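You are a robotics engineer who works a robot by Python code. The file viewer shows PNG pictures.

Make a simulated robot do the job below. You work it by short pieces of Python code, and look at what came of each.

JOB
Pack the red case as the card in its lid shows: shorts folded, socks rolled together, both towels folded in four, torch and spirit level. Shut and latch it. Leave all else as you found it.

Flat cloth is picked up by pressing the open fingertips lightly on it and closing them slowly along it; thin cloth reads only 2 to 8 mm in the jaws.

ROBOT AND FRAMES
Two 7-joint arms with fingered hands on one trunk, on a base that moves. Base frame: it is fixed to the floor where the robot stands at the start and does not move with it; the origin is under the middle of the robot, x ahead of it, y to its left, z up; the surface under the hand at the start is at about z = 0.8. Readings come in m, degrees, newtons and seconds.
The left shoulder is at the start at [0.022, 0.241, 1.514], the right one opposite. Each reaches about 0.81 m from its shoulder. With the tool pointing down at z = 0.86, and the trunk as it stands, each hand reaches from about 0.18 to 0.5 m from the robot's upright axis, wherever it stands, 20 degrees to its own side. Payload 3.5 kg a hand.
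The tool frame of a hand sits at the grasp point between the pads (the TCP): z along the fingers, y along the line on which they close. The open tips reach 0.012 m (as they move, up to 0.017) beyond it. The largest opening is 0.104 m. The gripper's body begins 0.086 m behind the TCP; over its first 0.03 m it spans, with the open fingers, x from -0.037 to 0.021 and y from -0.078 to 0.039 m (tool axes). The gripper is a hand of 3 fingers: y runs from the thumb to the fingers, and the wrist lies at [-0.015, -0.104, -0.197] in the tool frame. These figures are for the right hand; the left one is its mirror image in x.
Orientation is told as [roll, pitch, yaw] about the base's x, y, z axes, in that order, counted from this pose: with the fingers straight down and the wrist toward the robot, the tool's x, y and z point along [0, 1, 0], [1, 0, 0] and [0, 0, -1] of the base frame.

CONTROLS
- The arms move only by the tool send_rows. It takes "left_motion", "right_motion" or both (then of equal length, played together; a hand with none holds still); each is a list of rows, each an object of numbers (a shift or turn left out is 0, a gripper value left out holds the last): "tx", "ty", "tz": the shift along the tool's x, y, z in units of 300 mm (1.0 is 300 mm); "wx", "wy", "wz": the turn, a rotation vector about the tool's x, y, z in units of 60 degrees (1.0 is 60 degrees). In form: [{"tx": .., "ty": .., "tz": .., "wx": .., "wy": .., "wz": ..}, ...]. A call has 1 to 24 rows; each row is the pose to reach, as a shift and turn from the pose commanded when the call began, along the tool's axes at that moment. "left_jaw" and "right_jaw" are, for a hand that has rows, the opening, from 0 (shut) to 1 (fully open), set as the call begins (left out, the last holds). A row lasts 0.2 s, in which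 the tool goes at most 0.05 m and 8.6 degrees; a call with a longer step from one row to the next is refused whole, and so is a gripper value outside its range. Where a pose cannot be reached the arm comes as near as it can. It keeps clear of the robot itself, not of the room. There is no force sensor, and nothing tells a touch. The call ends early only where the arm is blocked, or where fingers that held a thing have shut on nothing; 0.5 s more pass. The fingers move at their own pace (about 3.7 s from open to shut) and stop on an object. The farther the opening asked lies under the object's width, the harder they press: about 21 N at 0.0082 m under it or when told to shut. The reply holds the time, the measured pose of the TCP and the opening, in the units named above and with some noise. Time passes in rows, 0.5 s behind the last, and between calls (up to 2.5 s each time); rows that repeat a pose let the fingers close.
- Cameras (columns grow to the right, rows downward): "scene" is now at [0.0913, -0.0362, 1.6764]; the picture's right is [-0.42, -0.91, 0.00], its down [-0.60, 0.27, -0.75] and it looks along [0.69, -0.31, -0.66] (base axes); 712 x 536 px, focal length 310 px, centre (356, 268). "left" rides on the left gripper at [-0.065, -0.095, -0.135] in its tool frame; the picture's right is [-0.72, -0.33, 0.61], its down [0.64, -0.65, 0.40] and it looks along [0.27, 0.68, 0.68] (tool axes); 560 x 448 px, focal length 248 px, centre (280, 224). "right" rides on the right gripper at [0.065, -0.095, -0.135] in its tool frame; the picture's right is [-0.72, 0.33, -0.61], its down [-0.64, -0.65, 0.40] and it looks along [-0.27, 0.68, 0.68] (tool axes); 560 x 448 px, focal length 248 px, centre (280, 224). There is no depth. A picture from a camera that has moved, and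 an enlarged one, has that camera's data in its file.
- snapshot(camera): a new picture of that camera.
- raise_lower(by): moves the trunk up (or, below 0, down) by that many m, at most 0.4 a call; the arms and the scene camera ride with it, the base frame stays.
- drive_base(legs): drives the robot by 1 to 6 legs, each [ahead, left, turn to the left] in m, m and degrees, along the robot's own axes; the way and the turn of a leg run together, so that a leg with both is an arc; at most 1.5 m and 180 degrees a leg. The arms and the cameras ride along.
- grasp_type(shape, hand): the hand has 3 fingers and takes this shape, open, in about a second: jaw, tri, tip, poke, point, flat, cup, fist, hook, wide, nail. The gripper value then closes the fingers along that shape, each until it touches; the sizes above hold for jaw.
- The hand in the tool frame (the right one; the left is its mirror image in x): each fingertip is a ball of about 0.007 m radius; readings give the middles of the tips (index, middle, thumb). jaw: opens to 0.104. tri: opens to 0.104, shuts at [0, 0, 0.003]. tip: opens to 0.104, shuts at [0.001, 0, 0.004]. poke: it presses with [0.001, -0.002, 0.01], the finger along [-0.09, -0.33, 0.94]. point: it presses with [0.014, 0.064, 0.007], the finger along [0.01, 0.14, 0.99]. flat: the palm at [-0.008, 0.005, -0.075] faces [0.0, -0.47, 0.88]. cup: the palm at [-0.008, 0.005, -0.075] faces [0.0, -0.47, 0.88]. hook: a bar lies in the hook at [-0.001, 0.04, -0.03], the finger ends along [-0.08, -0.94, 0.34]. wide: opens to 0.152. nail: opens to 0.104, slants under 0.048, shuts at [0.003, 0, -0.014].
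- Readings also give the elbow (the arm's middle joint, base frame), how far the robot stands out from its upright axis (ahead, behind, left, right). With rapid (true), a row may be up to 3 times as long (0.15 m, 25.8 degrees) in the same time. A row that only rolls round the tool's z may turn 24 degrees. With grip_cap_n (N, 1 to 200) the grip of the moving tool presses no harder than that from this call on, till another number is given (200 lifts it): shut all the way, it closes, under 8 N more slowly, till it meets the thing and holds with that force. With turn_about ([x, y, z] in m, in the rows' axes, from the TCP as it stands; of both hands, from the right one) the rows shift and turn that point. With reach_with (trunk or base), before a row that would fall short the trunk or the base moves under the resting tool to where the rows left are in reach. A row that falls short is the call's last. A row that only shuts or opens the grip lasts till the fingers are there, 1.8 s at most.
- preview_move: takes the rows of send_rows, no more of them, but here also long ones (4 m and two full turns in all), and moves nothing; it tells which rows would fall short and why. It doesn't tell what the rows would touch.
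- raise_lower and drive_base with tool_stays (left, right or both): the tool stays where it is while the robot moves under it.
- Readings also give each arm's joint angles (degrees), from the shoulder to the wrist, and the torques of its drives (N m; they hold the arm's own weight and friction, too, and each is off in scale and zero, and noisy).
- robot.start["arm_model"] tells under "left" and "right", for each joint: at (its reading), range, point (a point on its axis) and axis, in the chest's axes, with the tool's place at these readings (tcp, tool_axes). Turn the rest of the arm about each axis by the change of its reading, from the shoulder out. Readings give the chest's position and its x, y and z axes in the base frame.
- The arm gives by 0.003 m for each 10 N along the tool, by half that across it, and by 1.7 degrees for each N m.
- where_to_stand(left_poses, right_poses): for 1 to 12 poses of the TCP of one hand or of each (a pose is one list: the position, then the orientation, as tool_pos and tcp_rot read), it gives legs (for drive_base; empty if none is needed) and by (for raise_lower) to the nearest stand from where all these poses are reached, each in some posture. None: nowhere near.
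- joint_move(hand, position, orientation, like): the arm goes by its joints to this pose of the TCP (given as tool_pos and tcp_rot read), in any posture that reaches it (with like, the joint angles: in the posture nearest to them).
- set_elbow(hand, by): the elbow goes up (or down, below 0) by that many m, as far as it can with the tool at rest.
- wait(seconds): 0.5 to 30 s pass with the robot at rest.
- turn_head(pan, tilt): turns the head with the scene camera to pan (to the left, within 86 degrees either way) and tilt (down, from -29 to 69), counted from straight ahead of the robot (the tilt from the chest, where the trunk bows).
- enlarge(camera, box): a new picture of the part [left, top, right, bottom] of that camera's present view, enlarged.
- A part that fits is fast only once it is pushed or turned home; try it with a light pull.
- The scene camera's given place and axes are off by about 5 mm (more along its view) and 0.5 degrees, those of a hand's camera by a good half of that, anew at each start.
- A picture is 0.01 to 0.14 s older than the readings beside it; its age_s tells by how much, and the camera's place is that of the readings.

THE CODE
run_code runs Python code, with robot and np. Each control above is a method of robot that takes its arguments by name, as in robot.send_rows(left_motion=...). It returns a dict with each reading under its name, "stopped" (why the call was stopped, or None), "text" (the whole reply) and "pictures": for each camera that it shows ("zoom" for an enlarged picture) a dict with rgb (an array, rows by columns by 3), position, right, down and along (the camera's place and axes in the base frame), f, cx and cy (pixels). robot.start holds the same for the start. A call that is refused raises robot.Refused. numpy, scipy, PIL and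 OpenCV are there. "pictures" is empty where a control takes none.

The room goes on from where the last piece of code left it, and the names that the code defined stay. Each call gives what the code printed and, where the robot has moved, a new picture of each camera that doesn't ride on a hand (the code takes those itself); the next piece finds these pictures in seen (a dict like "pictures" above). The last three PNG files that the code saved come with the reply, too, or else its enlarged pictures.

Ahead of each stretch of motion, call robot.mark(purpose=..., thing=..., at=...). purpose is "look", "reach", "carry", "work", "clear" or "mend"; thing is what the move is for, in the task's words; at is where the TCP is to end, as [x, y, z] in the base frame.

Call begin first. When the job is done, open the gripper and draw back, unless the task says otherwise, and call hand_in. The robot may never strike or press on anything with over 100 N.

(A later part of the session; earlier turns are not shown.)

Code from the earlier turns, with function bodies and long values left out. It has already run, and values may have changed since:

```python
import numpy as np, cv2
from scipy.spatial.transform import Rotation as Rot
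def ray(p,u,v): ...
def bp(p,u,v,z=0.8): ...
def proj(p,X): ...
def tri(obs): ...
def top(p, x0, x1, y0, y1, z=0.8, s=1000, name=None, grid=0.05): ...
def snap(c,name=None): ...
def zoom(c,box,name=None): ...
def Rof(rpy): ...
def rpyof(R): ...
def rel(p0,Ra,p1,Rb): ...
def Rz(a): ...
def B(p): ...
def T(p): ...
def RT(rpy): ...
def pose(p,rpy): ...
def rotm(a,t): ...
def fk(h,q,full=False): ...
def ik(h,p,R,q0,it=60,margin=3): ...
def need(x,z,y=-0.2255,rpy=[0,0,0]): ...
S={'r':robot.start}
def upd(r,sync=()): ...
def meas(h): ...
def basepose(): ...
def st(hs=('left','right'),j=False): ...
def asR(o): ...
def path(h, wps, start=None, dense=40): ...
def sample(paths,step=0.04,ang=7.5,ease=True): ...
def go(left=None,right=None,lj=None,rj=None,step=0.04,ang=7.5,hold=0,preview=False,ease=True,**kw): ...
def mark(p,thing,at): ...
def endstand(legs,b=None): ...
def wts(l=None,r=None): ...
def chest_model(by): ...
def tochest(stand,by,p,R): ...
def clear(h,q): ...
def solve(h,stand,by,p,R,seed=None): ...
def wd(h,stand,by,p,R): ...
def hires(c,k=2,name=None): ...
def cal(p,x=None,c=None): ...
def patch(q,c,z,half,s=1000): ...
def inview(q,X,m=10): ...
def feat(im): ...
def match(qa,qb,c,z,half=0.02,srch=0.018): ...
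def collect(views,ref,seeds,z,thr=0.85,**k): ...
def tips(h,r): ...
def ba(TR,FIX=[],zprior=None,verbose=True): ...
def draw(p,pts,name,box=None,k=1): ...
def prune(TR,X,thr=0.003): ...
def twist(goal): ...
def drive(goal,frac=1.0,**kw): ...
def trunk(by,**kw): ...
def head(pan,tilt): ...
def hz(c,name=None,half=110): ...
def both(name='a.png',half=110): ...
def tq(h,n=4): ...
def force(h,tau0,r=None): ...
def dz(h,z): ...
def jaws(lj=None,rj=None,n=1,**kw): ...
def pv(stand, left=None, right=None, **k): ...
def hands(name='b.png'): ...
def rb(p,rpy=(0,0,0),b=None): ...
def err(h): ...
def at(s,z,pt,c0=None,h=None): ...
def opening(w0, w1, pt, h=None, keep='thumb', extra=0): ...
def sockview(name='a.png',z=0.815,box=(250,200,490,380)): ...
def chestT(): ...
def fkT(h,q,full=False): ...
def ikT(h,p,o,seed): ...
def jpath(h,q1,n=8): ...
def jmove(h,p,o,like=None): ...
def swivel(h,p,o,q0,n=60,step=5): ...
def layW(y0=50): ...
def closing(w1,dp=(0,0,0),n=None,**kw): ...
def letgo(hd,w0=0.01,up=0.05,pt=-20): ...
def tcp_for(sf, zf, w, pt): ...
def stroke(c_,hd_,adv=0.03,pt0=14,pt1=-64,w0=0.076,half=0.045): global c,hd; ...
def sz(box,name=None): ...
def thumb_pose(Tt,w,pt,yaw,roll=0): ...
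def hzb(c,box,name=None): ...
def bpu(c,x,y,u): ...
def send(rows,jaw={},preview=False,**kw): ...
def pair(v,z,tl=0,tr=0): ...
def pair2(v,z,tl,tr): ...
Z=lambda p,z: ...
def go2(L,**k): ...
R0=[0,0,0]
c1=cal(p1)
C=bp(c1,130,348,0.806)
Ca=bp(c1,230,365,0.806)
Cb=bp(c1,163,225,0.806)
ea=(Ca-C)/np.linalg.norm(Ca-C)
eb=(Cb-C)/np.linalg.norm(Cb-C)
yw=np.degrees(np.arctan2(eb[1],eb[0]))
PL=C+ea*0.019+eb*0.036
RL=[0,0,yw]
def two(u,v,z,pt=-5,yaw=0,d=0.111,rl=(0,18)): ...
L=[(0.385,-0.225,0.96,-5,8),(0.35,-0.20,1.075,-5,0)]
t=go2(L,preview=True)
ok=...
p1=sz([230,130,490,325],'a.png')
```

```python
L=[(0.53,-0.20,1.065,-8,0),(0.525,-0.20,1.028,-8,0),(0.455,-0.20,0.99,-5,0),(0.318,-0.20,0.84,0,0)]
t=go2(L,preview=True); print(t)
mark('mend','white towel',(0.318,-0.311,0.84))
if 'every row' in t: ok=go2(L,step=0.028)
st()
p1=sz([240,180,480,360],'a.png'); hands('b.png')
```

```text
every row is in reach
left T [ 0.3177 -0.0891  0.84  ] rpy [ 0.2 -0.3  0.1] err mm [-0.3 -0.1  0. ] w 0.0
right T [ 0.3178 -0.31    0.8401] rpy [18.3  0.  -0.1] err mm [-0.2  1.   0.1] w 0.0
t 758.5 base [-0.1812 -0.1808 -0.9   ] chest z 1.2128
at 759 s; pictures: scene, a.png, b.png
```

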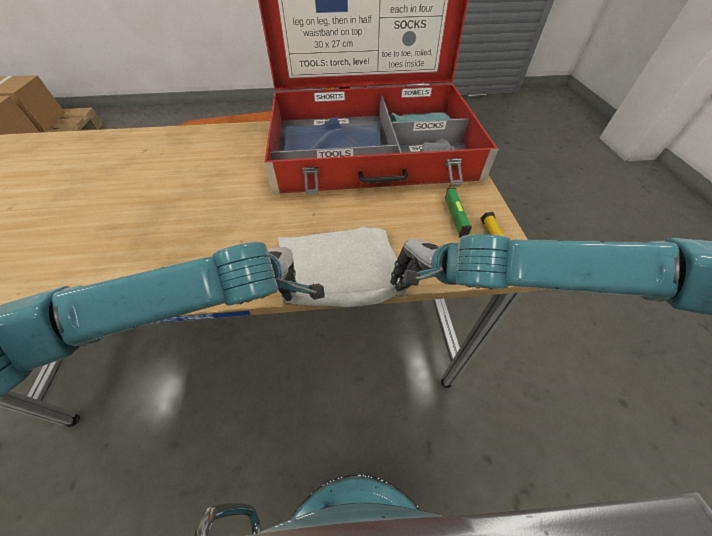

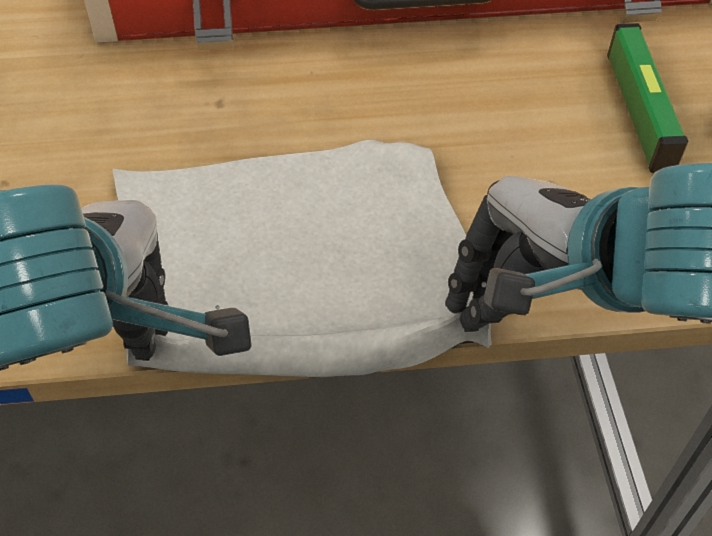

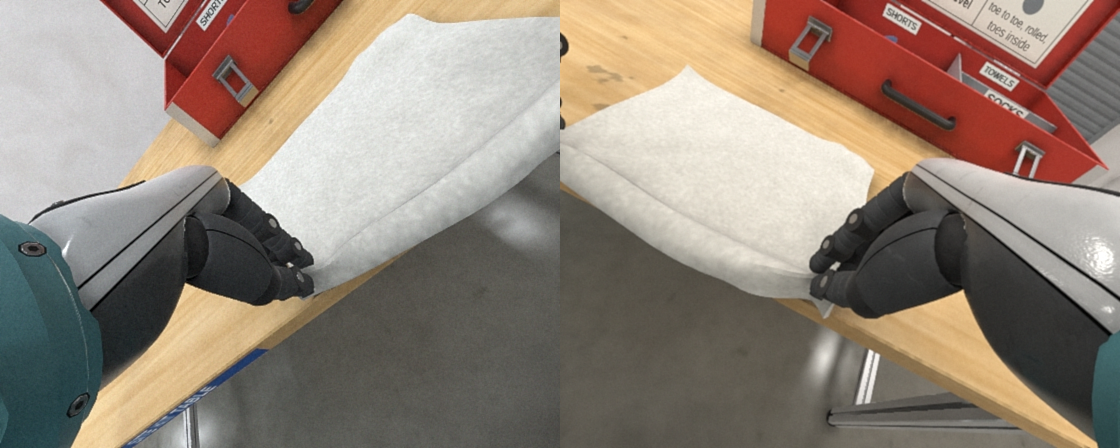

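```python
L=[(0.283,-0.20,0.845,0,0),(0.30,-0.20,0.832,0,0),(0.318,-0.20,0.822,0,0)]
ok=go2(L,step=0.015)
mark('clear','white towel',(0.40,-0.311,0.89))
ok=ok and jaws(0.036,0.036,n=6)
ok=ok and go2([(0.322,-0.20,0.86,0,0),(0.38,-0.20,0.90,0,0,0.15,(5,12))],step=0.03)
st()
p1=sz([260,205,430,333],'a.png'); c1=cal(p1)
top(c1,0.24,0.56,-0.36,-0.04,z=0.806,s=2200,name='b.png',grid=0.02)
hands('c.png')
```

```text
left T [ 0.3801 -0.0499  0.9005] rpy [-5.2  0.2 -0. ] err mm [0.1 0.1 0.5] w 0.0355
right T [ 0.3793 -0.3495  0.8998] rpy [12.2  0.2  0. ] err mm [-0.7  0.5 -0.2] w 0.0357
t 763.9 base [-0.1812 -0.1808 -0.9   ] chest z 1.2132
at 765 s; pictures: scene, a.png, b.png, c.png
```

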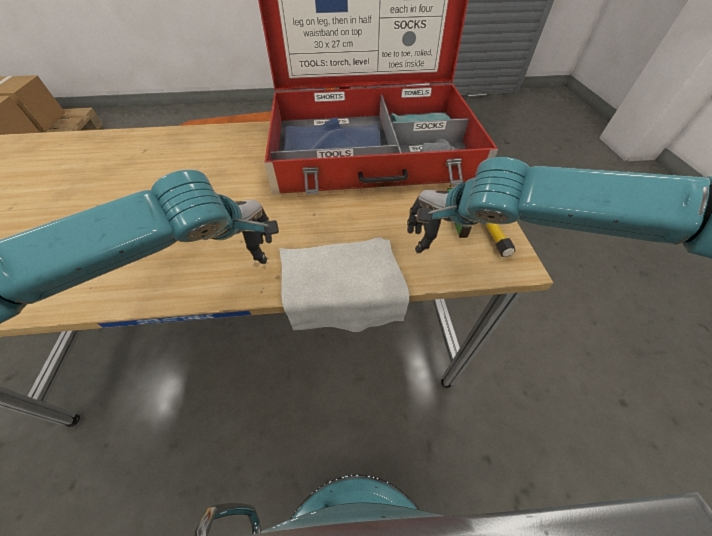

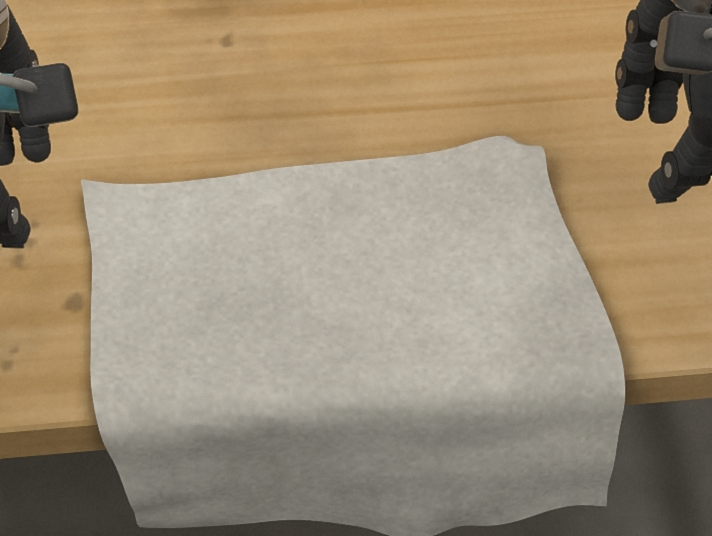

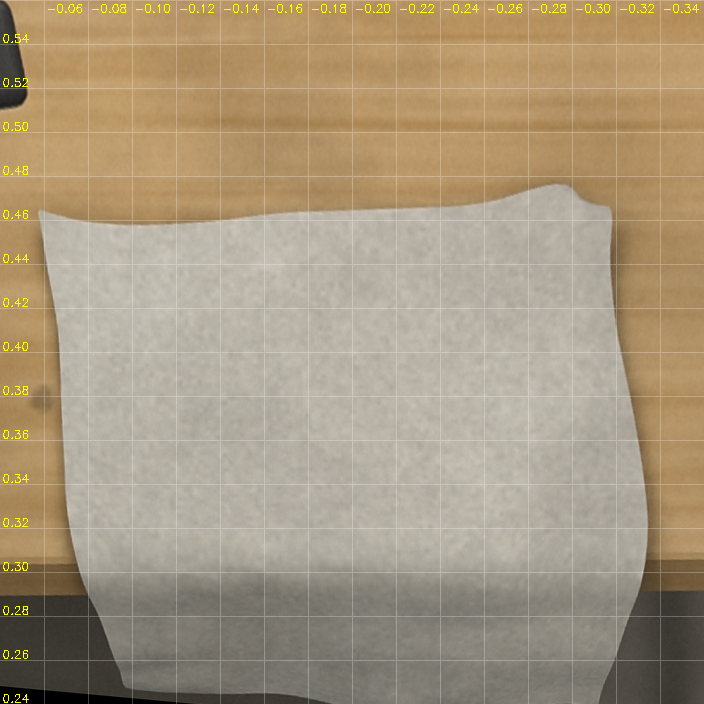

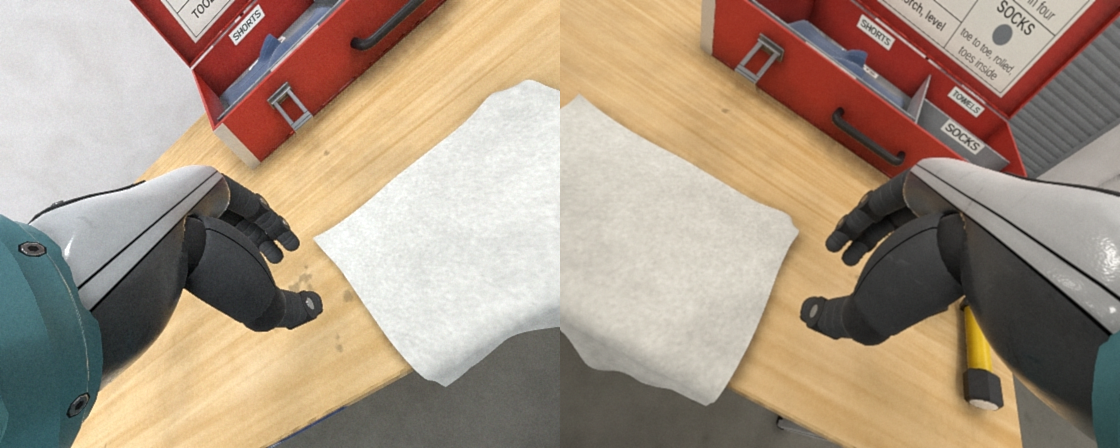

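```python
pl=hzb('left',[300,170,560,400],'a.png'); pr=hzb('right',[0,170,280,420],'b.png')
p1=sz([265,225,425,345],'c.png')
```

```text
at 766 s; pictures: a.png, b.png, c.png
```

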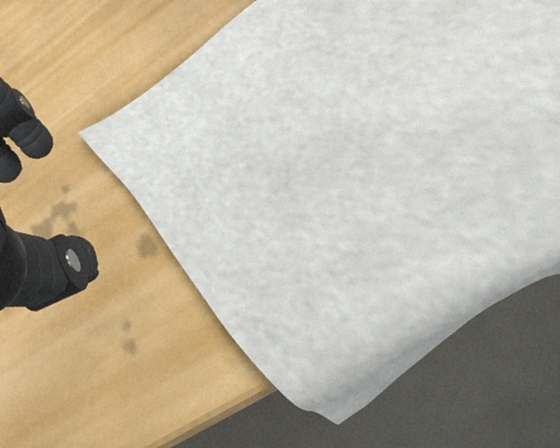

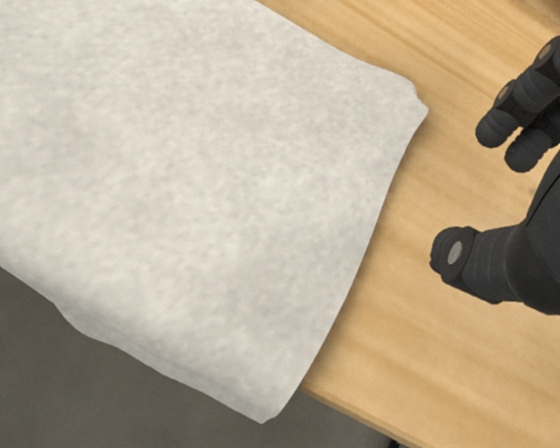

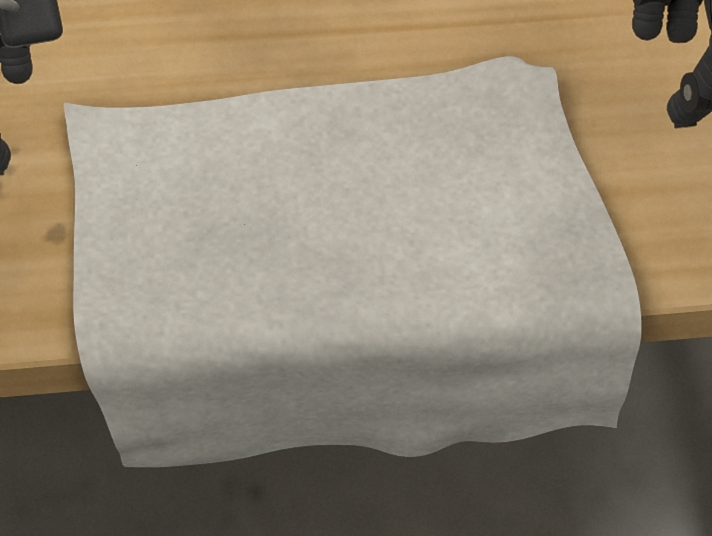

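```python
c1,cl,cr=cal(p1),cal(pl),cal(pr)
for n_,a in[('NL',[(c1,123,466),(cl,338,424)]),('FL',[(c1,65,103),(cl,80,132)]),('NR',[(c1,617,428),(cr,264,423)]),('FR',[(c1,555,69),(cr,427,109)])]:
    print(n_,tri(a))
print(bp(cl,275,390,0.802),bp(cr,302,385,0.802),bp(c1,0,372,0.802),bp(c1,700,311,0.802))
print(bp(cl,240,345,0.806),bp(cr,325,335,0.806))
```

```text
NL (array([ 0.2923, -0.0805,  0.7264]), [array([-1.3,  0.3]), array([ 1. , -0.9])])
FL (array([ 0.4591, -0.0594,  0.8121]), [array([ 0.4, -0.2]), array([-0.2,  0.3])])
NR (array([ 0.2983, -0.3326,  0.7118]), [array([2.3, 0.4]), array([-1.4, -1.7])])
FR (array([ 0.4575, -0.3151,  0.8154]), [array([-1. , -1.5]), array([-0.1,  1.5])])
[ 0.3077 -0.0724  0.802 ] [ 0.312  -0.3344  0.802 ] [ 0.3053 -0.0372  0.802 ] [ 0.3087 -0.362   0.802 ]
[ 0.3259 -0.0708  0.806 ] [ 0.3309 -0.3318  0.806 ]
at 766 s; pictures: none, as the robot has not moved
```

```python
def tl(yaw,tilt): return Rof([0,tilt,0])@Rof([0,0,yaw])
for su in(-0.18,-0.12):
  for near in('left','right'):
    for tn,tf in((-40,0),(-40,-15),(-45,-22)):
        pn,pf=(0.335,-0.19,0.82),(0.41,-0.19,0.82)
        l=[(pn,tl(-90,tn))] if near=='left' else [(pf,tl(-90,tf))]
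        r=[(pf,tl(90,tf))] if near=='left' else [(pn,tl(90,tn))]
        up=lambda w,dv:[((w[0][0][0],w[0][0][1]+dv,0.92),w[0][1])]+w
        t=pv((su,-0.18,0),left=up(l,0.05),right=up(r,-0.05),step=0.05,ang=15)
        print(su,near,tn,tf,t[:230].replace('\n',' | '))
```

```text
-0.18 left -40 0 left hand would fall short: row 5, 6, 7, 8, 9, 10, 11, 12, 13, 14, 15 (row 5: the arm is stretched; short by 0.003 m and 3.0 degrees; no clear posture reaches the last pose from here; it does with the base 0.2 m ahead and 0.0 to t
-0.18 left -40 -15 left hand would fall short: row 5, 6, 7, 8, 9, 10, 11, 12, 13, 14, 15 (row 5: the arm is stretched; short by 0.003 m and 3.0 degrees; no clear posture reaches the last pose from here; it does with the base 0.2 m ahead and 0.0 to t
-0.18 left -45 -22 left hand would fall short: row 6, 7, 8, 9, 10, 11, 12, 13, 14, 15 (row 6: the arm is stretched; short by 0.01 m and 13.0 degrees; no clear posture reaches the last pose from here; it does with the base 0.2 m ahead and 0.0 to the 
-0.18 right -40 0 left hand would fall short: row 8, 9, 10, 11, 12, 13, 14, 15, 16 (row 8: the arm is stretched; short by 0.002 m and 4.0 degrees; no clear posture reaches the last pose from here; it does with the base 0.2 m ahead and 0.0 to the le
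-0.18 right -40 -15 left hand would fall short: row 4, 5, 6, 7, 8, 9, 10, 11, 12, 13, 14, 15 (row 4: the arm is stretched; short by 0.003 m and 5.0 degrees; no clear posture reaches the last pose from here; it does with the base 0.2 m ahead and 0.0 t
-0.18 right -45 -22 left hand would fall short: row 5, 6, 7, 8, 9, 10, 11, 12, 13, 14, 15 (row 5: the arm is stretched; short by 0.011 m and 16.0 degrees; no clear posture reaches the last pose from here; it does with the base 0.2 m ahead and 0.0 to 
-0.12 left -40 0 left hand would fall short: row 6, 7, 8, 9, 10, 11, 12, 13, 14, 15 (row 6: the arm is stretched; short by 0.008 m and 8.0 degrees; no clear posture reaches the last pose from here; it does with the base 0.1 m ahead and 0.0 to the 
-0.12 left -40 -15 left hand would fall short: row 6, 7, 8, 9, 10, 11, 12, 13, 14, 15 (row 6: the arm is stretched; short by 0.008 m and 8.0 degrees; no clear posture reaches the last pose from here; it does with the base 0.1 m ahead and 0.0 to the 
-0.12 left -45 -22 left hand would fall short: row 6, 7, 8, 9, 10, 11, 12, 13, 14, 15 (row 6: the arm is stretched; short by 0.006 m and 5.0 degrees; no clear posture reaches the last pose from here; it does with the base 0.1 m ahead and 0.0 to the 
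-0.12 right -40 0 left hand would fall short: row 9, 10, 11, 12, 13, 14, 15, 16 (row 9: the arm is stretched; short by 0.007 m and 12.0 degrees; no clear posture reaches the last pose from here; it does with the base 0.1 m ahead and 0.0 to the left
-0.12 right -40 -15 left hand would fall short: row 5, 6, 7, 8, 9, 10, 11, 12, 13, 14, 15 (row 5: the arm is stretched; short by 0.009 m and 14.0 degrees; no clear posture reaches the last pose from here; it does with the base 0.2 m ahead and 0.0 to 
-0.12 right -45 -22 left hand would fall short: row 5, 6, 7, 8, 9, 10, 11, 12, 13, 14, 15 (row 5: the arm is stretched; short by 0.008 m and 12.0 degrees; no clear posture reaches the last pose from here; it does with the base 0.2 m ahead and 0.0 to
at 766 s; pictures: scene
```

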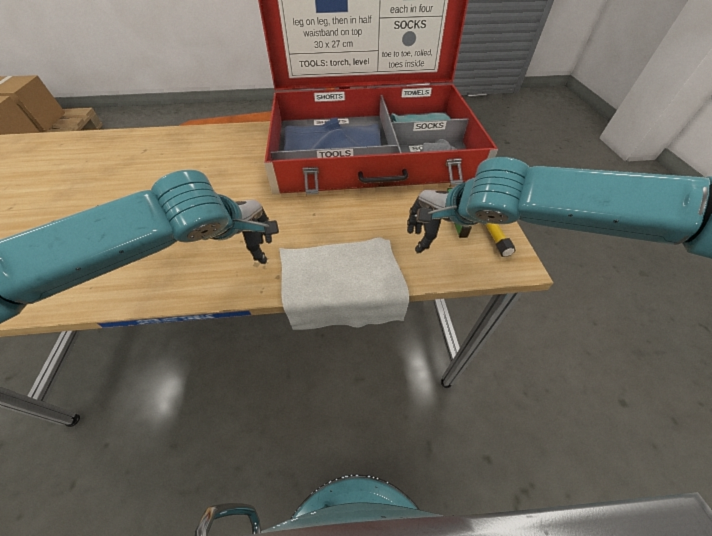

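```python
PL=np.array([0.3375,-0.091,0]); PR=np.array([0.3365,-0.309,0])
mark('work','white towel',Z(PR,0.8125))
ok=go(left=[(Z(PL,0.85),R0),(Z(PL,0.825),R0)],right=[(Z(PR,0.85),R0),(Z(PR,0.825),R0)],lj=0.034,rj=0.034,step=0.03)
ok=ok and go(left=[(Z(PL,0.8125),R0)],right=[(Z(PR,0.8125),R0)],step=0.008)
st(); hands('c.png')
ok=ok and jaws(0.0,0.0,n=9,grip_cap_n=18)
ok=ok and go(left=[(Z(PL,0.85),R0)],right=[(Z(PR,0.85),R0)],step=0.012)
st()
p1=sz([240,180,480,360],'a.png'); hands('b.png')
```

```text
left T [ 0.3378 -0.091   0.8149] rpy [-0.3 -0.2  0.1] err mm [0.3 0.  2.4] w 0.0336
right T [ 0.3363 -0.3082  0.8146] rpy [ 0.  -0.5 -0.1] err mm [-0.2  0.8  2.1] w 0.0349
t 768.0 base [-0.1812 -0.1808 -0.9   ] chest z 1.2127
left T [ 0.3375 -0.0912  0.8502] rpy [-0.2  0.1  0.1] err mm [ 0.  -0.2  0.2] w 0.0
right T [ 0.3363 -0.3083  0.8504] rpy [-0.  -0.3 -0.1] err mm [-0.2  0.7  0.4] w 0.0
t 773.7 base [-0.1812 -0.1808 -0.9   ] chest z 1.2134
at 774 s; pictures: scene, c.png, a.png, b.png
```

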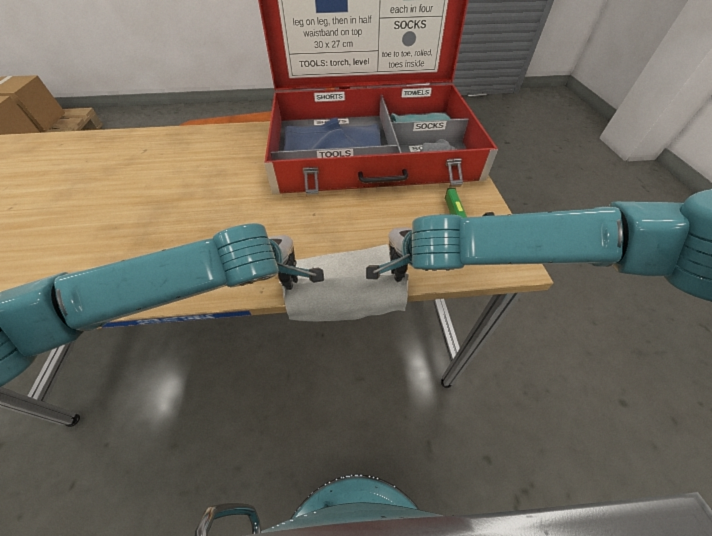

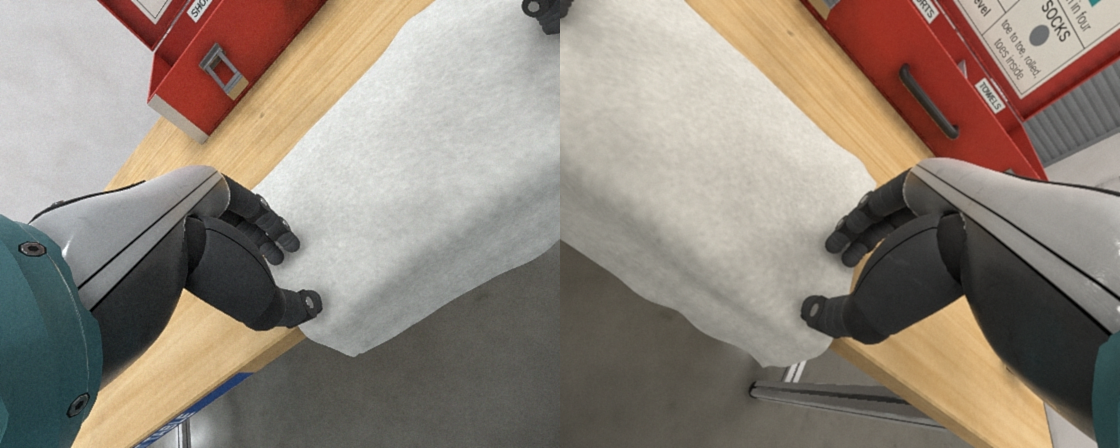

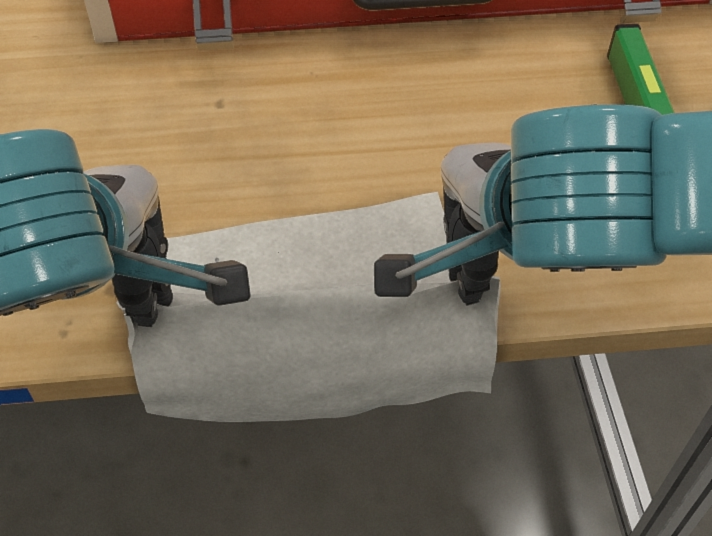

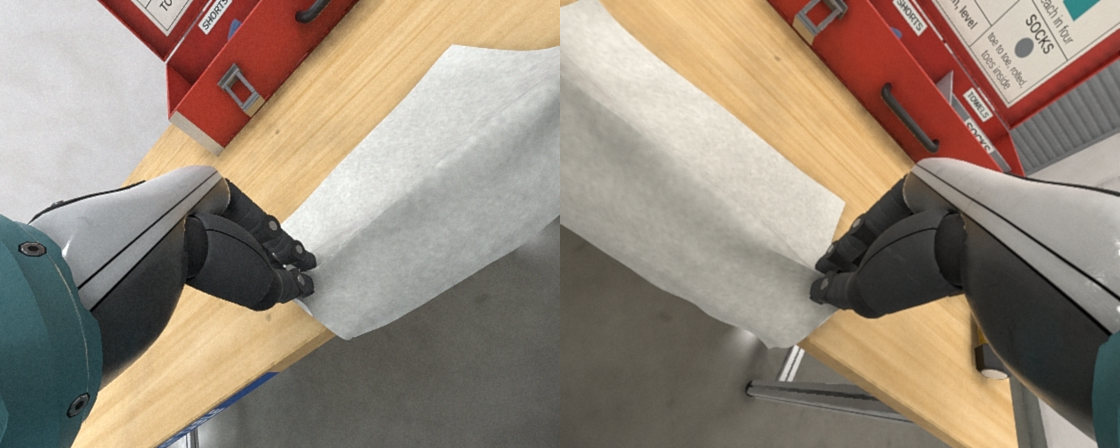

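```python
def two(u,v,z,pt=0,yaw=0,d=0.109,rl=(0,0)):
    ev=np.array([-np.sin(np.radians(yaw)),np.cos(np.radians(yaw)),0]); c=np.array([u,v,z])
    return (c+ev*d,[-rl[0],pt,yaw]),(c-ev*d,[rl[1],pt,yaw])
mark('work','white towel',(0.455,-0.311,0.832))
L=[(0.30,-0.2,0.885,0,0,0.110),(0.262,-0.2,0.898,0,0,0.111)]
ok=go2(L,step=0.02,hold=1)
p1=sz([240,200,480,380],'c.png')
L=[(0.35,-0.2,0.885,0,0,0.111),(0.41,-0.2,0.86,0,0,0.111),(0.455,-0.2,0.832,0,0,0.111)]
ok=ok and go2(L,step=0.022)
st()
p1=sz([240,180,480,360],'a.png'); hands('b.png')
```

```text
left T [ 0.4545 -0.0905  0.8328] rpy [-0.2  0.  -0.1] err mm [-0.5 -1.5  0.8] w 0.0
right T [ 0.4542 -0.308   0.8332] rpy [0.3 0.1 0.1] err mm [-0.8  3.   1.2] w 0.0
t 778.6 base [-0.1812 -0.1808 -0.9   ] chest z 1.2131
at 779 s; pictures: scene, c.png, a.png, b.png
```

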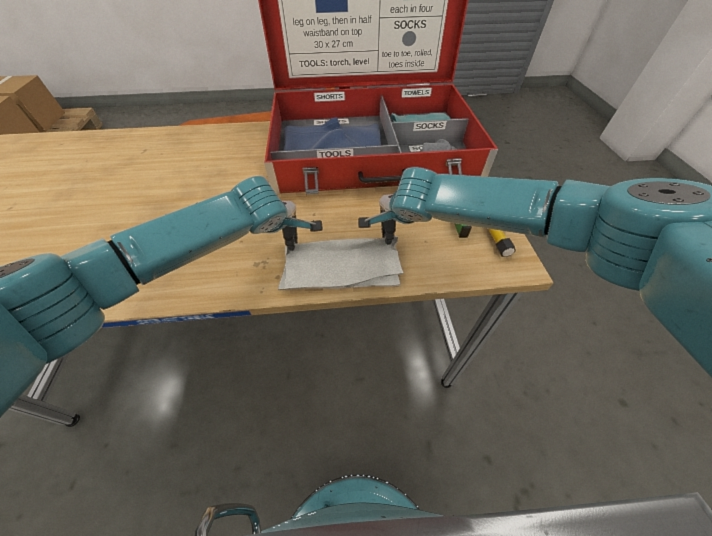

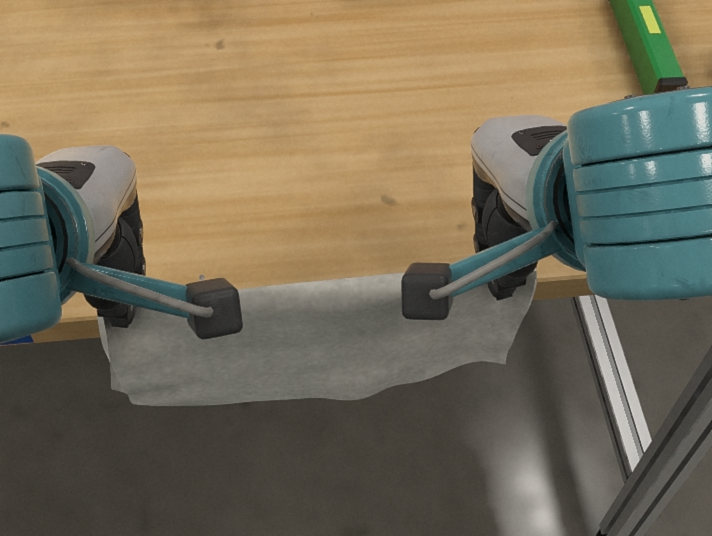

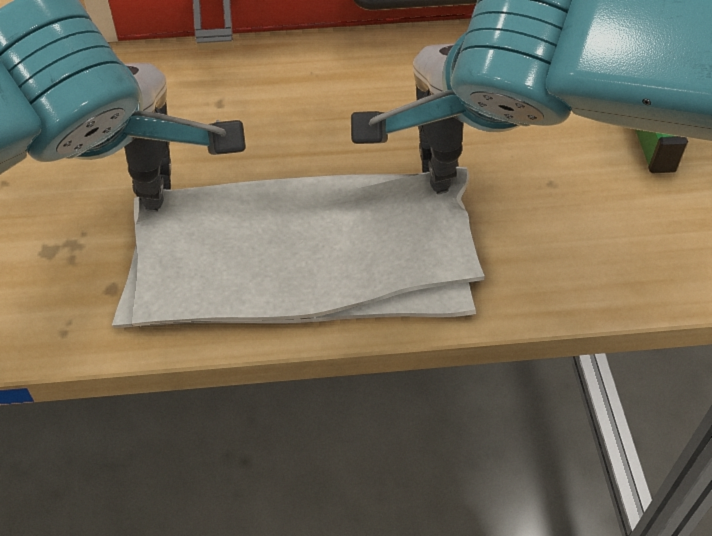

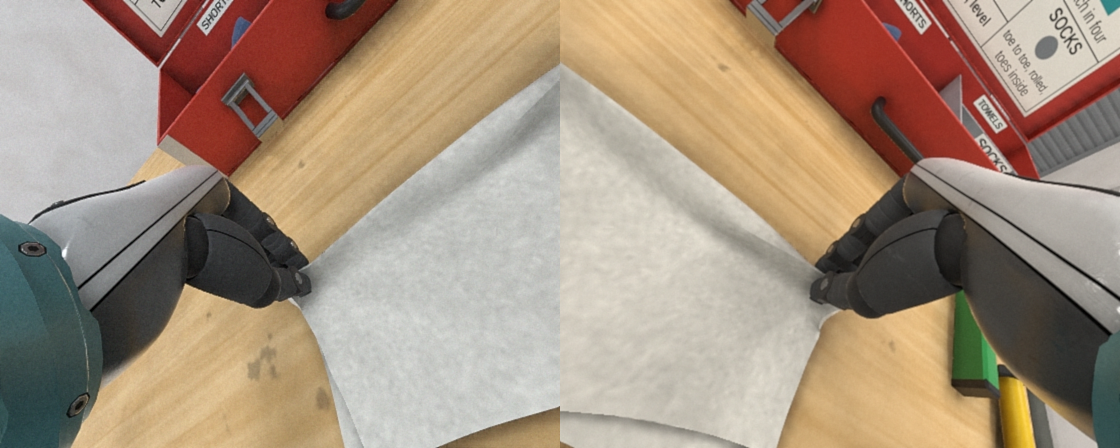

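```python
mark('clear','white towel',(0.46,-0.31,0.90))
ok=go2([(0.464,-0.2,0.83,0,0,0.110)],lj=0.036,rj=0.036,step=0.0018,ease=False)
ok=ok and go2([(0.468,-0.2,0.895,0,0,0.112)],step=0.03)
st()
p1=sz([260,195,430,323],'a.png'); c1=cal(p1)
top(c1,0.30,0.52,-0.36,-0.04,z=0.808,s=2200,name='b.png',grid=0.02)
for su in(-0.06,-0.03):
  for near in('left','right'):
        tn,tf=-40,0
        pn,pf=(0.365,-0.2,0.82),(0.44,-0.2,0.82)
        l=[(pn,tl(-90,tn))] if near=='left' else [(pf,tl(-90,tf))]
        r=[(pf,tl(90,tf))] if near=='left' else [(pn,tl(90,tn))]
        up=lambda w,dv:[((w[0][0][0],w[0][0][1]+dv,0.92),w[0][1])]+w
        t=pv((su,-0.2,0),left=up(l,0.08),right=up(r,-0.08),step=0.05,ang=15)
        print(su,near,tn,tf,t[:400].replace('\n',' | '))
```

```text
left T [ 0.4682 -0.0881  0.8956] rpy [ 0.  -0.2 -0. ] err mm [ 0.2 -0.1  0.6] w 0.0347
right T [ 0.4679 -0.3113  0.895 ] rpy [ 0.1 -0.1 -0. ] err mm [-0.1  0.7  0. ] w 0.0344
t 781.3 base [-0.1812 -0.1808 -0.9   ] chest z 1.2121
-0.06 left -40 0 left hand would fall short: row 5, 6, 7, 8, 9, 10, 11, 12, 13, 14, 15, 16 (row 5: the arm is stretched; short by 0.018 m and 13.0 degrees; no clear posture reaches the last pose from here; it does with the base 0.1 m ahead and 0.0 to the left and the trunk moved by -0.3; with reach_with the robot looks for a place from which the rows are in reach) | right hand would fall short: row 11, 12, 13, 14, 1
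-0.06 right -40 0 left hand would fall short: row 3, 4, 5, 6, 7, 8, 9, 10, 11, 12, 13, 14, 15, 16 (row 3: the arm is stretched; short by 0.005 m and 7.0 degrees; no clear posture reaches the last pose from here; it does with the base 0.1 m ahead and 0.0 to the left and the trunk moved by -0.3; with reach_with the robot looks for a place from which the rows are in reach) | right hand would fall short: row 8, 9, 10, 11
-0.03 left -40 0 left hand would fall short: row 5, 6, 7, 8, 9, 10, 11, 12, 13, 14, 15, 16 (row 5: the arm is stretched; short by 0.013 m and 9.0 degrees; the last pose is in reach with the trunk moved by -0.3 m; with reach_with the robot looks for a place from which the rows are in reach) | right hand would fall short: row 12, 13, 14, 15, 16 (row 12: joint 5 at its end (1 is at the shoulder); short by 0.014 m and 1
-0.03 right -40 0 left hand would fall short: row 3, 4, 5, 6, 7, 8, 9, 10, 11, 12, 13, 14, 15, 16 (row 3: the arm is stretched; short by 0.005 m and 6.0 degrees; no clear posture reaches the last pose from here; it does with the base 0.1 m ahead and 0.0 to the left and the trunk moved by -0.3; with reach_with the robot looks for a place from which the rows are in reach) | right hand would fall short: row 9, 10, 11, 1
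at 781 s; pictures: scene, a.png, b.png
```

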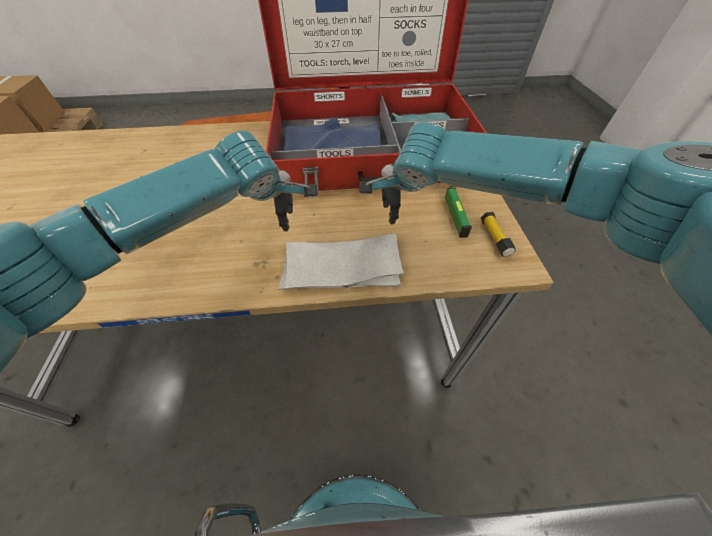

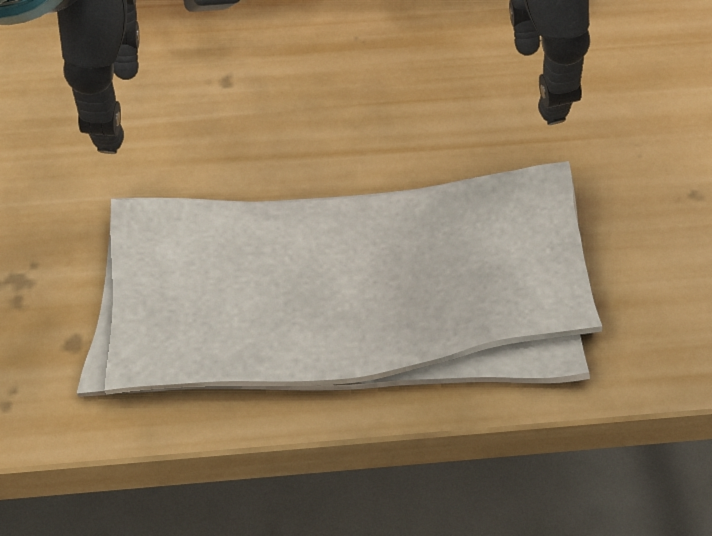

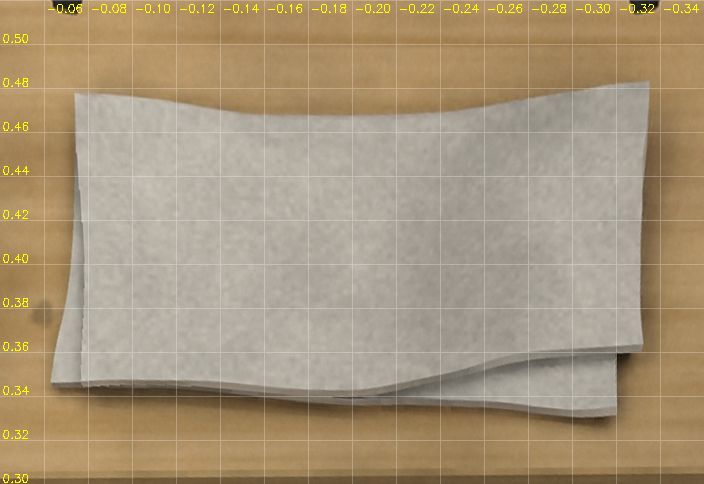

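```python
st(j=True)
pn,pf=np.array((0.365,-0.2,0.82)),np.array((0.44,-0.2,0.82))
for by in(-0.21,-0.3,-0.41):
  for su in(-0.1,-0.06,-0.03,0.0):
    o=[]
    for h,yw in(('left',-90),('right',90)):
        for p,t in((pn,-40),(pn,0),(pf,0),(pf,25),(pf,40)):
            q,d=solve(h,(su,-0.2,0),by,p,tl(yw,t)); o.append(h[0]+('n' if p is pn else 'f')+str(t)+(':ok' if q is not None else ':NO')+'%.2f'%d)
    print(by,su,' '.join(o))
print(np.round(tl(90,-40),2))
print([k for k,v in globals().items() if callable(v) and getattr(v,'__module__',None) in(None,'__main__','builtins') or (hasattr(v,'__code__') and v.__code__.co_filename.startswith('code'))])
```

```text
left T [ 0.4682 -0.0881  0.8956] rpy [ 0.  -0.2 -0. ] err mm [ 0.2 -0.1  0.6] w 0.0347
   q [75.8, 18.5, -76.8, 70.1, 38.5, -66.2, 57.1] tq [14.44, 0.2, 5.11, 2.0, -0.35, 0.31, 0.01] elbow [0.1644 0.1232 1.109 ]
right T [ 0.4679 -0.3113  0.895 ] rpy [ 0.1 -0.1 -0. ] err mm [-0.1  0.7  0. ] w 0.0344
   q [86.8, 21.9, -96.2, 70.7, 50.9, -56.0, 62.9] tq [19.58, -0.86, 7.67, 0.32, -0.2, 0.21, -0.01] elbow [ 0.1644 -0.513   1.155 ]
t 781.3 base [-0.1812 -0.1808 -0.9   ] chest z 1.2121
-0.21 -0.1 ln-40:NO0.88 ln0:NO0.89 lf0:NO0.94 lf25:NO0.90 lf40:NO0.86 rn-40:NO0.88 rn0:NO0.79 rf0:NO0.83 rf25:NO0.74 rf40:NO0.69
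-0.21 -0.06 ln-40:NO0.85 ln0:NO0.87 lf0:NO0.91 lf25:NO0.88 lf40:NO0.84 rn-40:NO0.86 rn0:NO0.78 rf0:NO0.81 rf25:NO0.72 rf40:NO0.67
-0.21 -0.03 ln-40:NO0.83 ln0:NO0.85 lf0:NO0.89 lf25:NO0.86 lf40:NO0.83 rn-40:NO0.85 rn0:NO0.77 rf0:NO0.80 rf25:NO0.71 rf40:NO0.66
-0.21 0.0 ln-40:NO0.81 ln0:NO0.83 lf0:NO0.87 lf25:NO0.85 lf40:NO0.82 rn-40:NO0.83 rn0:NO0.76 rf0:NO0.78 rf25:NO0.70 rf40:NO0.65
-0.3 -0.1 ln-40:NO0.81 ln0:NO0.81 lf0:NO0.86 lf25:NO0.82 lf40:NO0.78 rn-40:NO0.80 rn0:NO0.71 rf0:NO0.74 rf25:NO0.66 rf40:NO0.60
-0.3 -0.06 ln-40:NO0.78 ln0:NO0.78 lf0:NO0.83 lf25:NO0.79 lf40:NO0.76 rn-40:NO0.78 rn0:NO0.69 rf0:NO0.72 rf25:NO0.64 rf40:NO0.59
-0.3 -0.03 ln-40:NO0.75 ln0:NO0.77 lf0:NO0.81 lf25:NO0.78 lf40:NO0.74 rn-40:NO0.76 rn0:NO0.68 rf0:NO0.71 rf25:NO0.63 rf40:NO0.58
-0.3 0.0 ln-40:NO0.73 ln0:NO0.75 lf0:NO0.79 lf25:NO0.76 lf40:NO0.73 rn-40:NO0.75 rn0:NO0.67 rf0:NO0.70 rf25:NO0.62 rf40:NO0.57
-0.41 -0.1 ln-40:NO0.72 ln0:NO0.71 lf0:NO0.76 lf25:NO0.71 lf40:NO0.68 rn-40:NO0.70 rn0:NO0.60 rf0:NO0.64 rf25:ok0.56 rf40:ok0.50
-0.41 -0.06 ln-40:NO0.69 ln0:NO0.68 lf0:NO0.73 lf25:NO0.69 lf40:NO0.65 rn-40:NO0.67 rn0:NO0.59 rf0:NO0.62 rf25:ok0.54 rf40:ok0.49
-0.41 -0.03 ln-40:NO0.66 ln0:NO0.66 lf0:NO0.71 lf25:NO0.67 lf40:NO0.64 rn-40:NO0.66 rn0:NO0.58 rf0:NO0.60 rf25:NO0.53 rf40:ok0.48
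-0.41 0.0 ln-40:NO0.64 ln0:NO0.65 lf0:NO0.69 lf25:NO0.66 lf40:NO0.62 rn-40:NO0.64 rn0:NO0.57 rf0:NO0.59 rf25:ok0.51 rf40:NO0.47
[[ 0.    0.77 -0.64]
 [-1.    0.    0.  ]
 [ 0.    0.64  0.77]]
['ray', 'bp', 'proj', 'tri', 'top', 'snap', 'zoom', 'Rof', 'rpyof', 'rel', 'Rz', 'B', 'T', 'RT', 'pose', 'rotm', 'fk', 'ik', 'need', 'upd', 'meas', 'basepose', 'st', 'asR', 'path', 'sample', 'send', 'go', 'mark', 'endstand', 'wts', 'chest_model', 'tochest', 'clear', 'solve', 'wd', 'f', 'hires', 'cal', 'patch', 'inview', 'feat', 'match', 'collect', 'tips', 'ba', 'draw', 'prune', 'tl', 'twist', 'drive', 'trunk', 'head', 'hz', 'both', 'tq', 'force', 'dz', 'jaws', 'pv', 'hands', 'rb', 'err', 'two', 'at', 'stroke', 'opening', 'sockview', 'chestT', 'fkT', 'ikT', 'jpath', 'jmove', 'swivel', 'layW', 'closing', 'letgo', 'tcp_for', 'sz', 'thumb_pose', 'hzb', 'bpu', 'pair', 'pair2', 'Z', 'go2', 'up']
at 781 s; pictures: none, as the robot has not moved
```

```python
Ry=lambda a:Rot.from_euler('y',a,degrees=True).as_matrix()
def tl(yaw,tilt): return Ry(tilt)@Rof([0,0,yaw])
print(np.round(tl(0,-40)-Rof([0,-40,0]),3))
for su in(-0.18,-0.12,-0.06):
  for near in('left','right'):
    for tn,tf in((-40,0),(-40,-15)):
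        pn,pf=(0.365,-0.2,0.82),(0.44,-0.2,0.82)
        l=[(pn,tl(-90,tn))] if near=='left' else [(pf,tl(-90,tf))]
        r=[(pf,tl(90,tf))] if near=='left' else [(pn,tl(90,tn))]
        up=lambda w,dv:[((w[0][0][0],w[0][0][1]+dv,0.92),w[0][1])]+w
        t=pv((su,-0.19,0),left=up(l,0.08),right=up(r,-0.08),step=0.05,ang=15)
        print(su,near,tn,tf,t[:300].replace('\n',' | '))
```

```text
[[0. 0. 0.]
 [0. 0. 0.]
 [0. 0. 0.]]
-0.18 left -40 0 right hand would fall short: row 9, 10, 11 (row 9: the arm is stretched; short by 0.034 m and 0.0 degrees; the last pose is in reach with the trunk moved by -0.15 m; with reach_with the robot looks for a place from which the rows are in reach)
-0.18 left -40 -15 every row is in reach
-0.18 right -40 0 left hand would fall short: row 8, 9, 10 (row 8: the arm is stretched; short by 0.045 m and 0.0 degrees; the last pose is in reach with the trunk moved by -0.15 m; with reach_with the robot looks for a place from which the rows are in reach)
-0.18 right -40 -15 every row is in reach
-0.12 left -40 0 every row is in reach
-0.12 left -40 -15 every row is in reach
-0.12 right -40 0 every row is in reach
-0.12 right -40 -15 every row is in reach
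-0.06 left -40 0 every row is in reach
-0.06 left -40 -15 every row is in reach
-0.06 right -40 0 every row is in reach
-0.06 right -40 -15 every row is in reach
at 781 s; pictures: scene
```

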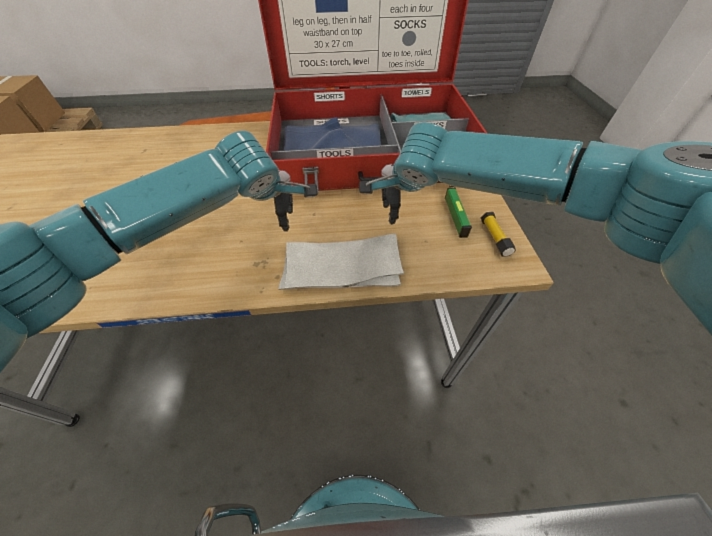

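```python
def opp(near,u,v,z,tn,tf,lean=0,d=0.0385):
    # lean>0: wrists lean to the left (the way of the drag)
    Rx=Rot.from_euler('x',-lean,degrees=True).as_matrix()
    pn,pf=np.array((u-d,v+0.0015,z)),np.array((u+d,v-0.0015,z))
    if near=='left': return (pn,Rx@tl(-90,tn)),(pf,Rx@tl(90,tf))
    return (pf,Rx@tl(-90,tf)),(pn,Rx@tl(90,tn))
def goo(near,L,**k):
    W=[opp(near,*x) for x in L]; return go(left=[w[0] for w in W],right=[w[1] for w in W],**k)
for near in('left','right'):
  for tn,tf in((-15,-15),(-20,-13),(-25,-15)):
    W=[opp(near,0.4015,-0.2005,0.815,tn,tf),opp(near,0.39,-0.25,0.945,tn,tf),opp(near,0.39,-0.14,0.835,tn,tf)]
    a=opp(near,0.4015,-0.2005,0.89,tn,tf)
    l=[(a[0][0]+[0,0.07,0.01],a[0][1]),a[0]]+[w[0] for w in W]; r=[(a[1][0]+[0,-0.07,0.01],a[1][1]),a[1]]+[w[1] for w in W]
    print(near,tn,tf,go(left=l,right=r,preview=True)[:330].replace('\n',' | '))
```

```text
left -15 -15 every row is in reach
left -20 -13 every row is in reach
left -25 -15 every row is in reach
right -15 -15 every row is in reach
right -20 -13 every row is in reach
right -25 -15 every row is in reach
at 781 s; pictures: scene
```

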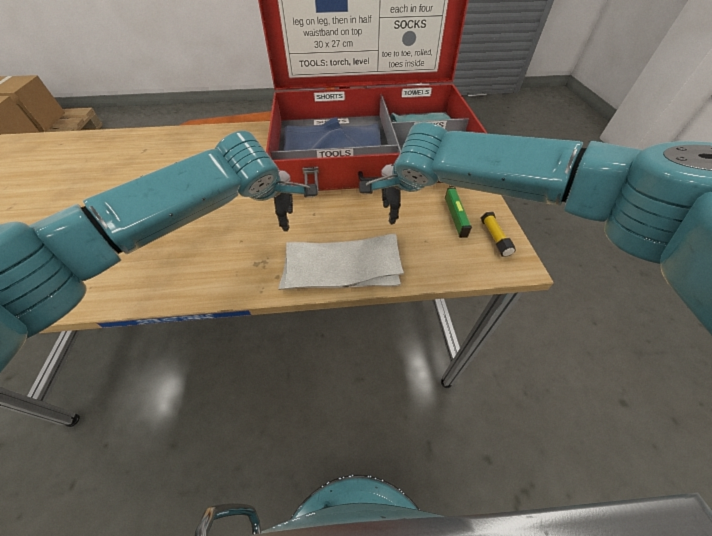

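```python
near,tn,tf='right',-20,-13
U0,V0=0.4015,-0.2005
a=opp(near,U0,V0,0.885,tn,tf); b=opp(near,U0,V0,0.835,tn,tf)
mark('work','white towel',(U0-0.0385,V0,0.815))
ok=go(left=[(a[0][0]+[0,0.075,0.015],a[0][1]),a[0],b[0]],right=[(a[1][0]+[0,-0.075,0.015],a[1][1]),a[1],b[1]],lj=0.042,rj=0.042,step=0.03)
st(j=True); print(tips('left',S['r']),tips('right',S['r']))
p1=sz([260,185,430,313],'a.png'); hands('b.png')
```

```text
left T [ 0.4397 -0.2025  0.835 ] rpy [ 13.2  -0.1 -90.1] err mm [-0.3 -0.5  0. ] w 0.0397
   q [73.9, -1.0, -73.8, 30.4, 96.5, -51.6, -77.3] tq [14.67, -0.96, 2.79, 2.4, 0.39, 0.38, 0.06] elbow [0.1659 0.0218 1.1   ]
right T [ 0.3631 -0.1985  0.8347] rpy [-20.1  -0.1  90.1] err mm [ 0.1  0.5 -0.3] w 0.0395
   q [85.3, 21.0, -108.6, 79.3, 90.5, -24.6, -41.9] tq [18.77, -0.22, 7.46, 1.2, 0.08, 0.45, 0.06] elbow [ 0.1621 -0.5094  1.143 ]
t 785.4 base [-0.1812 -0.1808 -0.9   ] chest z 1.2131
[[ 0.4343 -0.2309  0.83  ]
 [ 0.451  -0.2309  0.8342]
 [ 0.4403 -0.1739  0.8313]] [[ 0.359  -0.1703  0.829 ]
 [ 0.3753 -0.1707  0.8348]
 [ 0.3648 -0.2276  0.8323]]
at 785 s; pictures: scene, a.png, b.png
```

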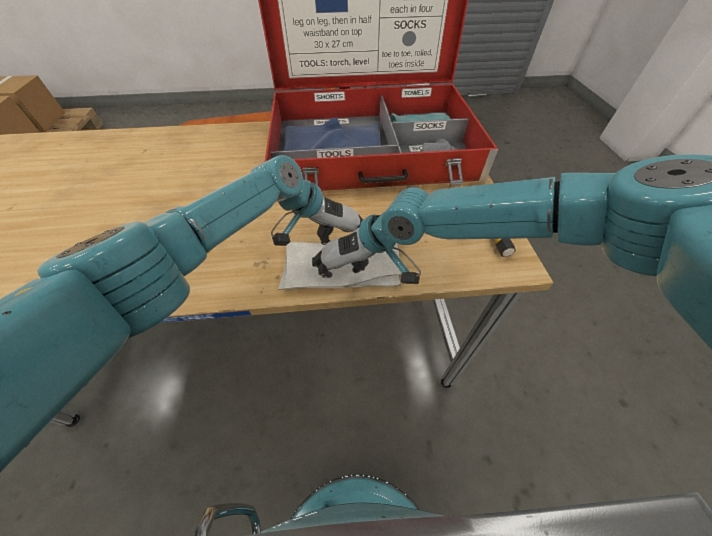

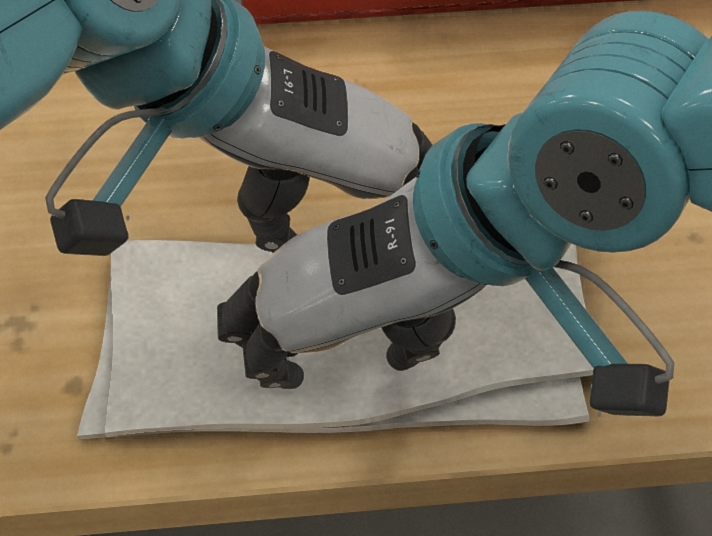

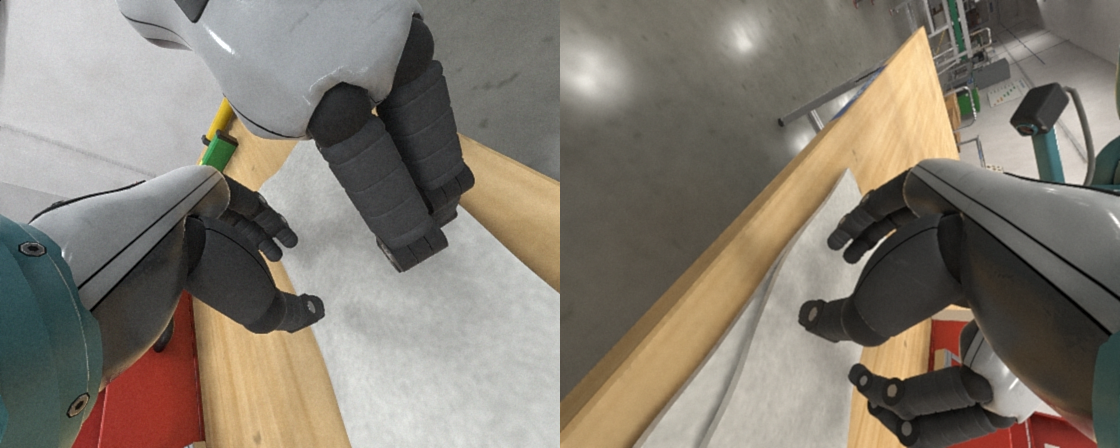

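```python
Lq=lambda z:opp(near,U0,V0,z,tn,tf,1.3)[0]; Rq=lambda z:opp(near,U0+0.002,V0,z,tn,tf,-3.3)[1]
ok=go(left=[Lq(0.8148)],right=[Rq(0.8148)],step=0.008)
st()
ok=ok and jaws(0.0,0.0,n=10,grip_cap_n=18)
st()
ok=ok and go(left=[Lq(0.86)],right=[Rq(0.86)],step=0.012)
st()
p1=sz([260,185,430,313],'a.png'); hands('b.png')
```

```text
left T [ 0.4398 -0.2024  0.8176] rpy [ 13.3  -1.3 -90.1] err mm [-0.2 -0.4  2.8] w 0.0399
right T [ 0.3652 -0.1979  0.8179] rpy [-20.3  -3.4  89.9] err mm [0.2 1.1 3.1] w 0.0399
t 786.7 base [-0.1812 -0.1808 -0.9   ] chest z 1.2133
left T [ 0.4392 -0.2032  0.8181] rpy [ 13.1  -1.2 -90.1] err mm [-0.8 -1.2  3.3] w 0.0
right T [ 0.3672 -0.197   0.8193] rpy [-20.6  -3.7  89.9] err mm [2.2 2.  4.5] w 0.0
t 790.4 base [-0.1812 -0.1808 -0.9   ] chest z 1.2132
left T [ 0.4384 -0.2028  0.8598] rpy [ 13.   -1.2 -90.2] err mm [-1.6 -0.8 -0.2] w 0.0
right T [ 0.366  -0.1982  0.8612] rpy [-20.3  -3.4  90. ] err mm [1.  0.8 1.2] w 0.0
t 791.9 base [-0.1812 -0.1808 -0.9   ] chest z 1.2128
at 792 s; pictures: scene, a.png, b.png
```

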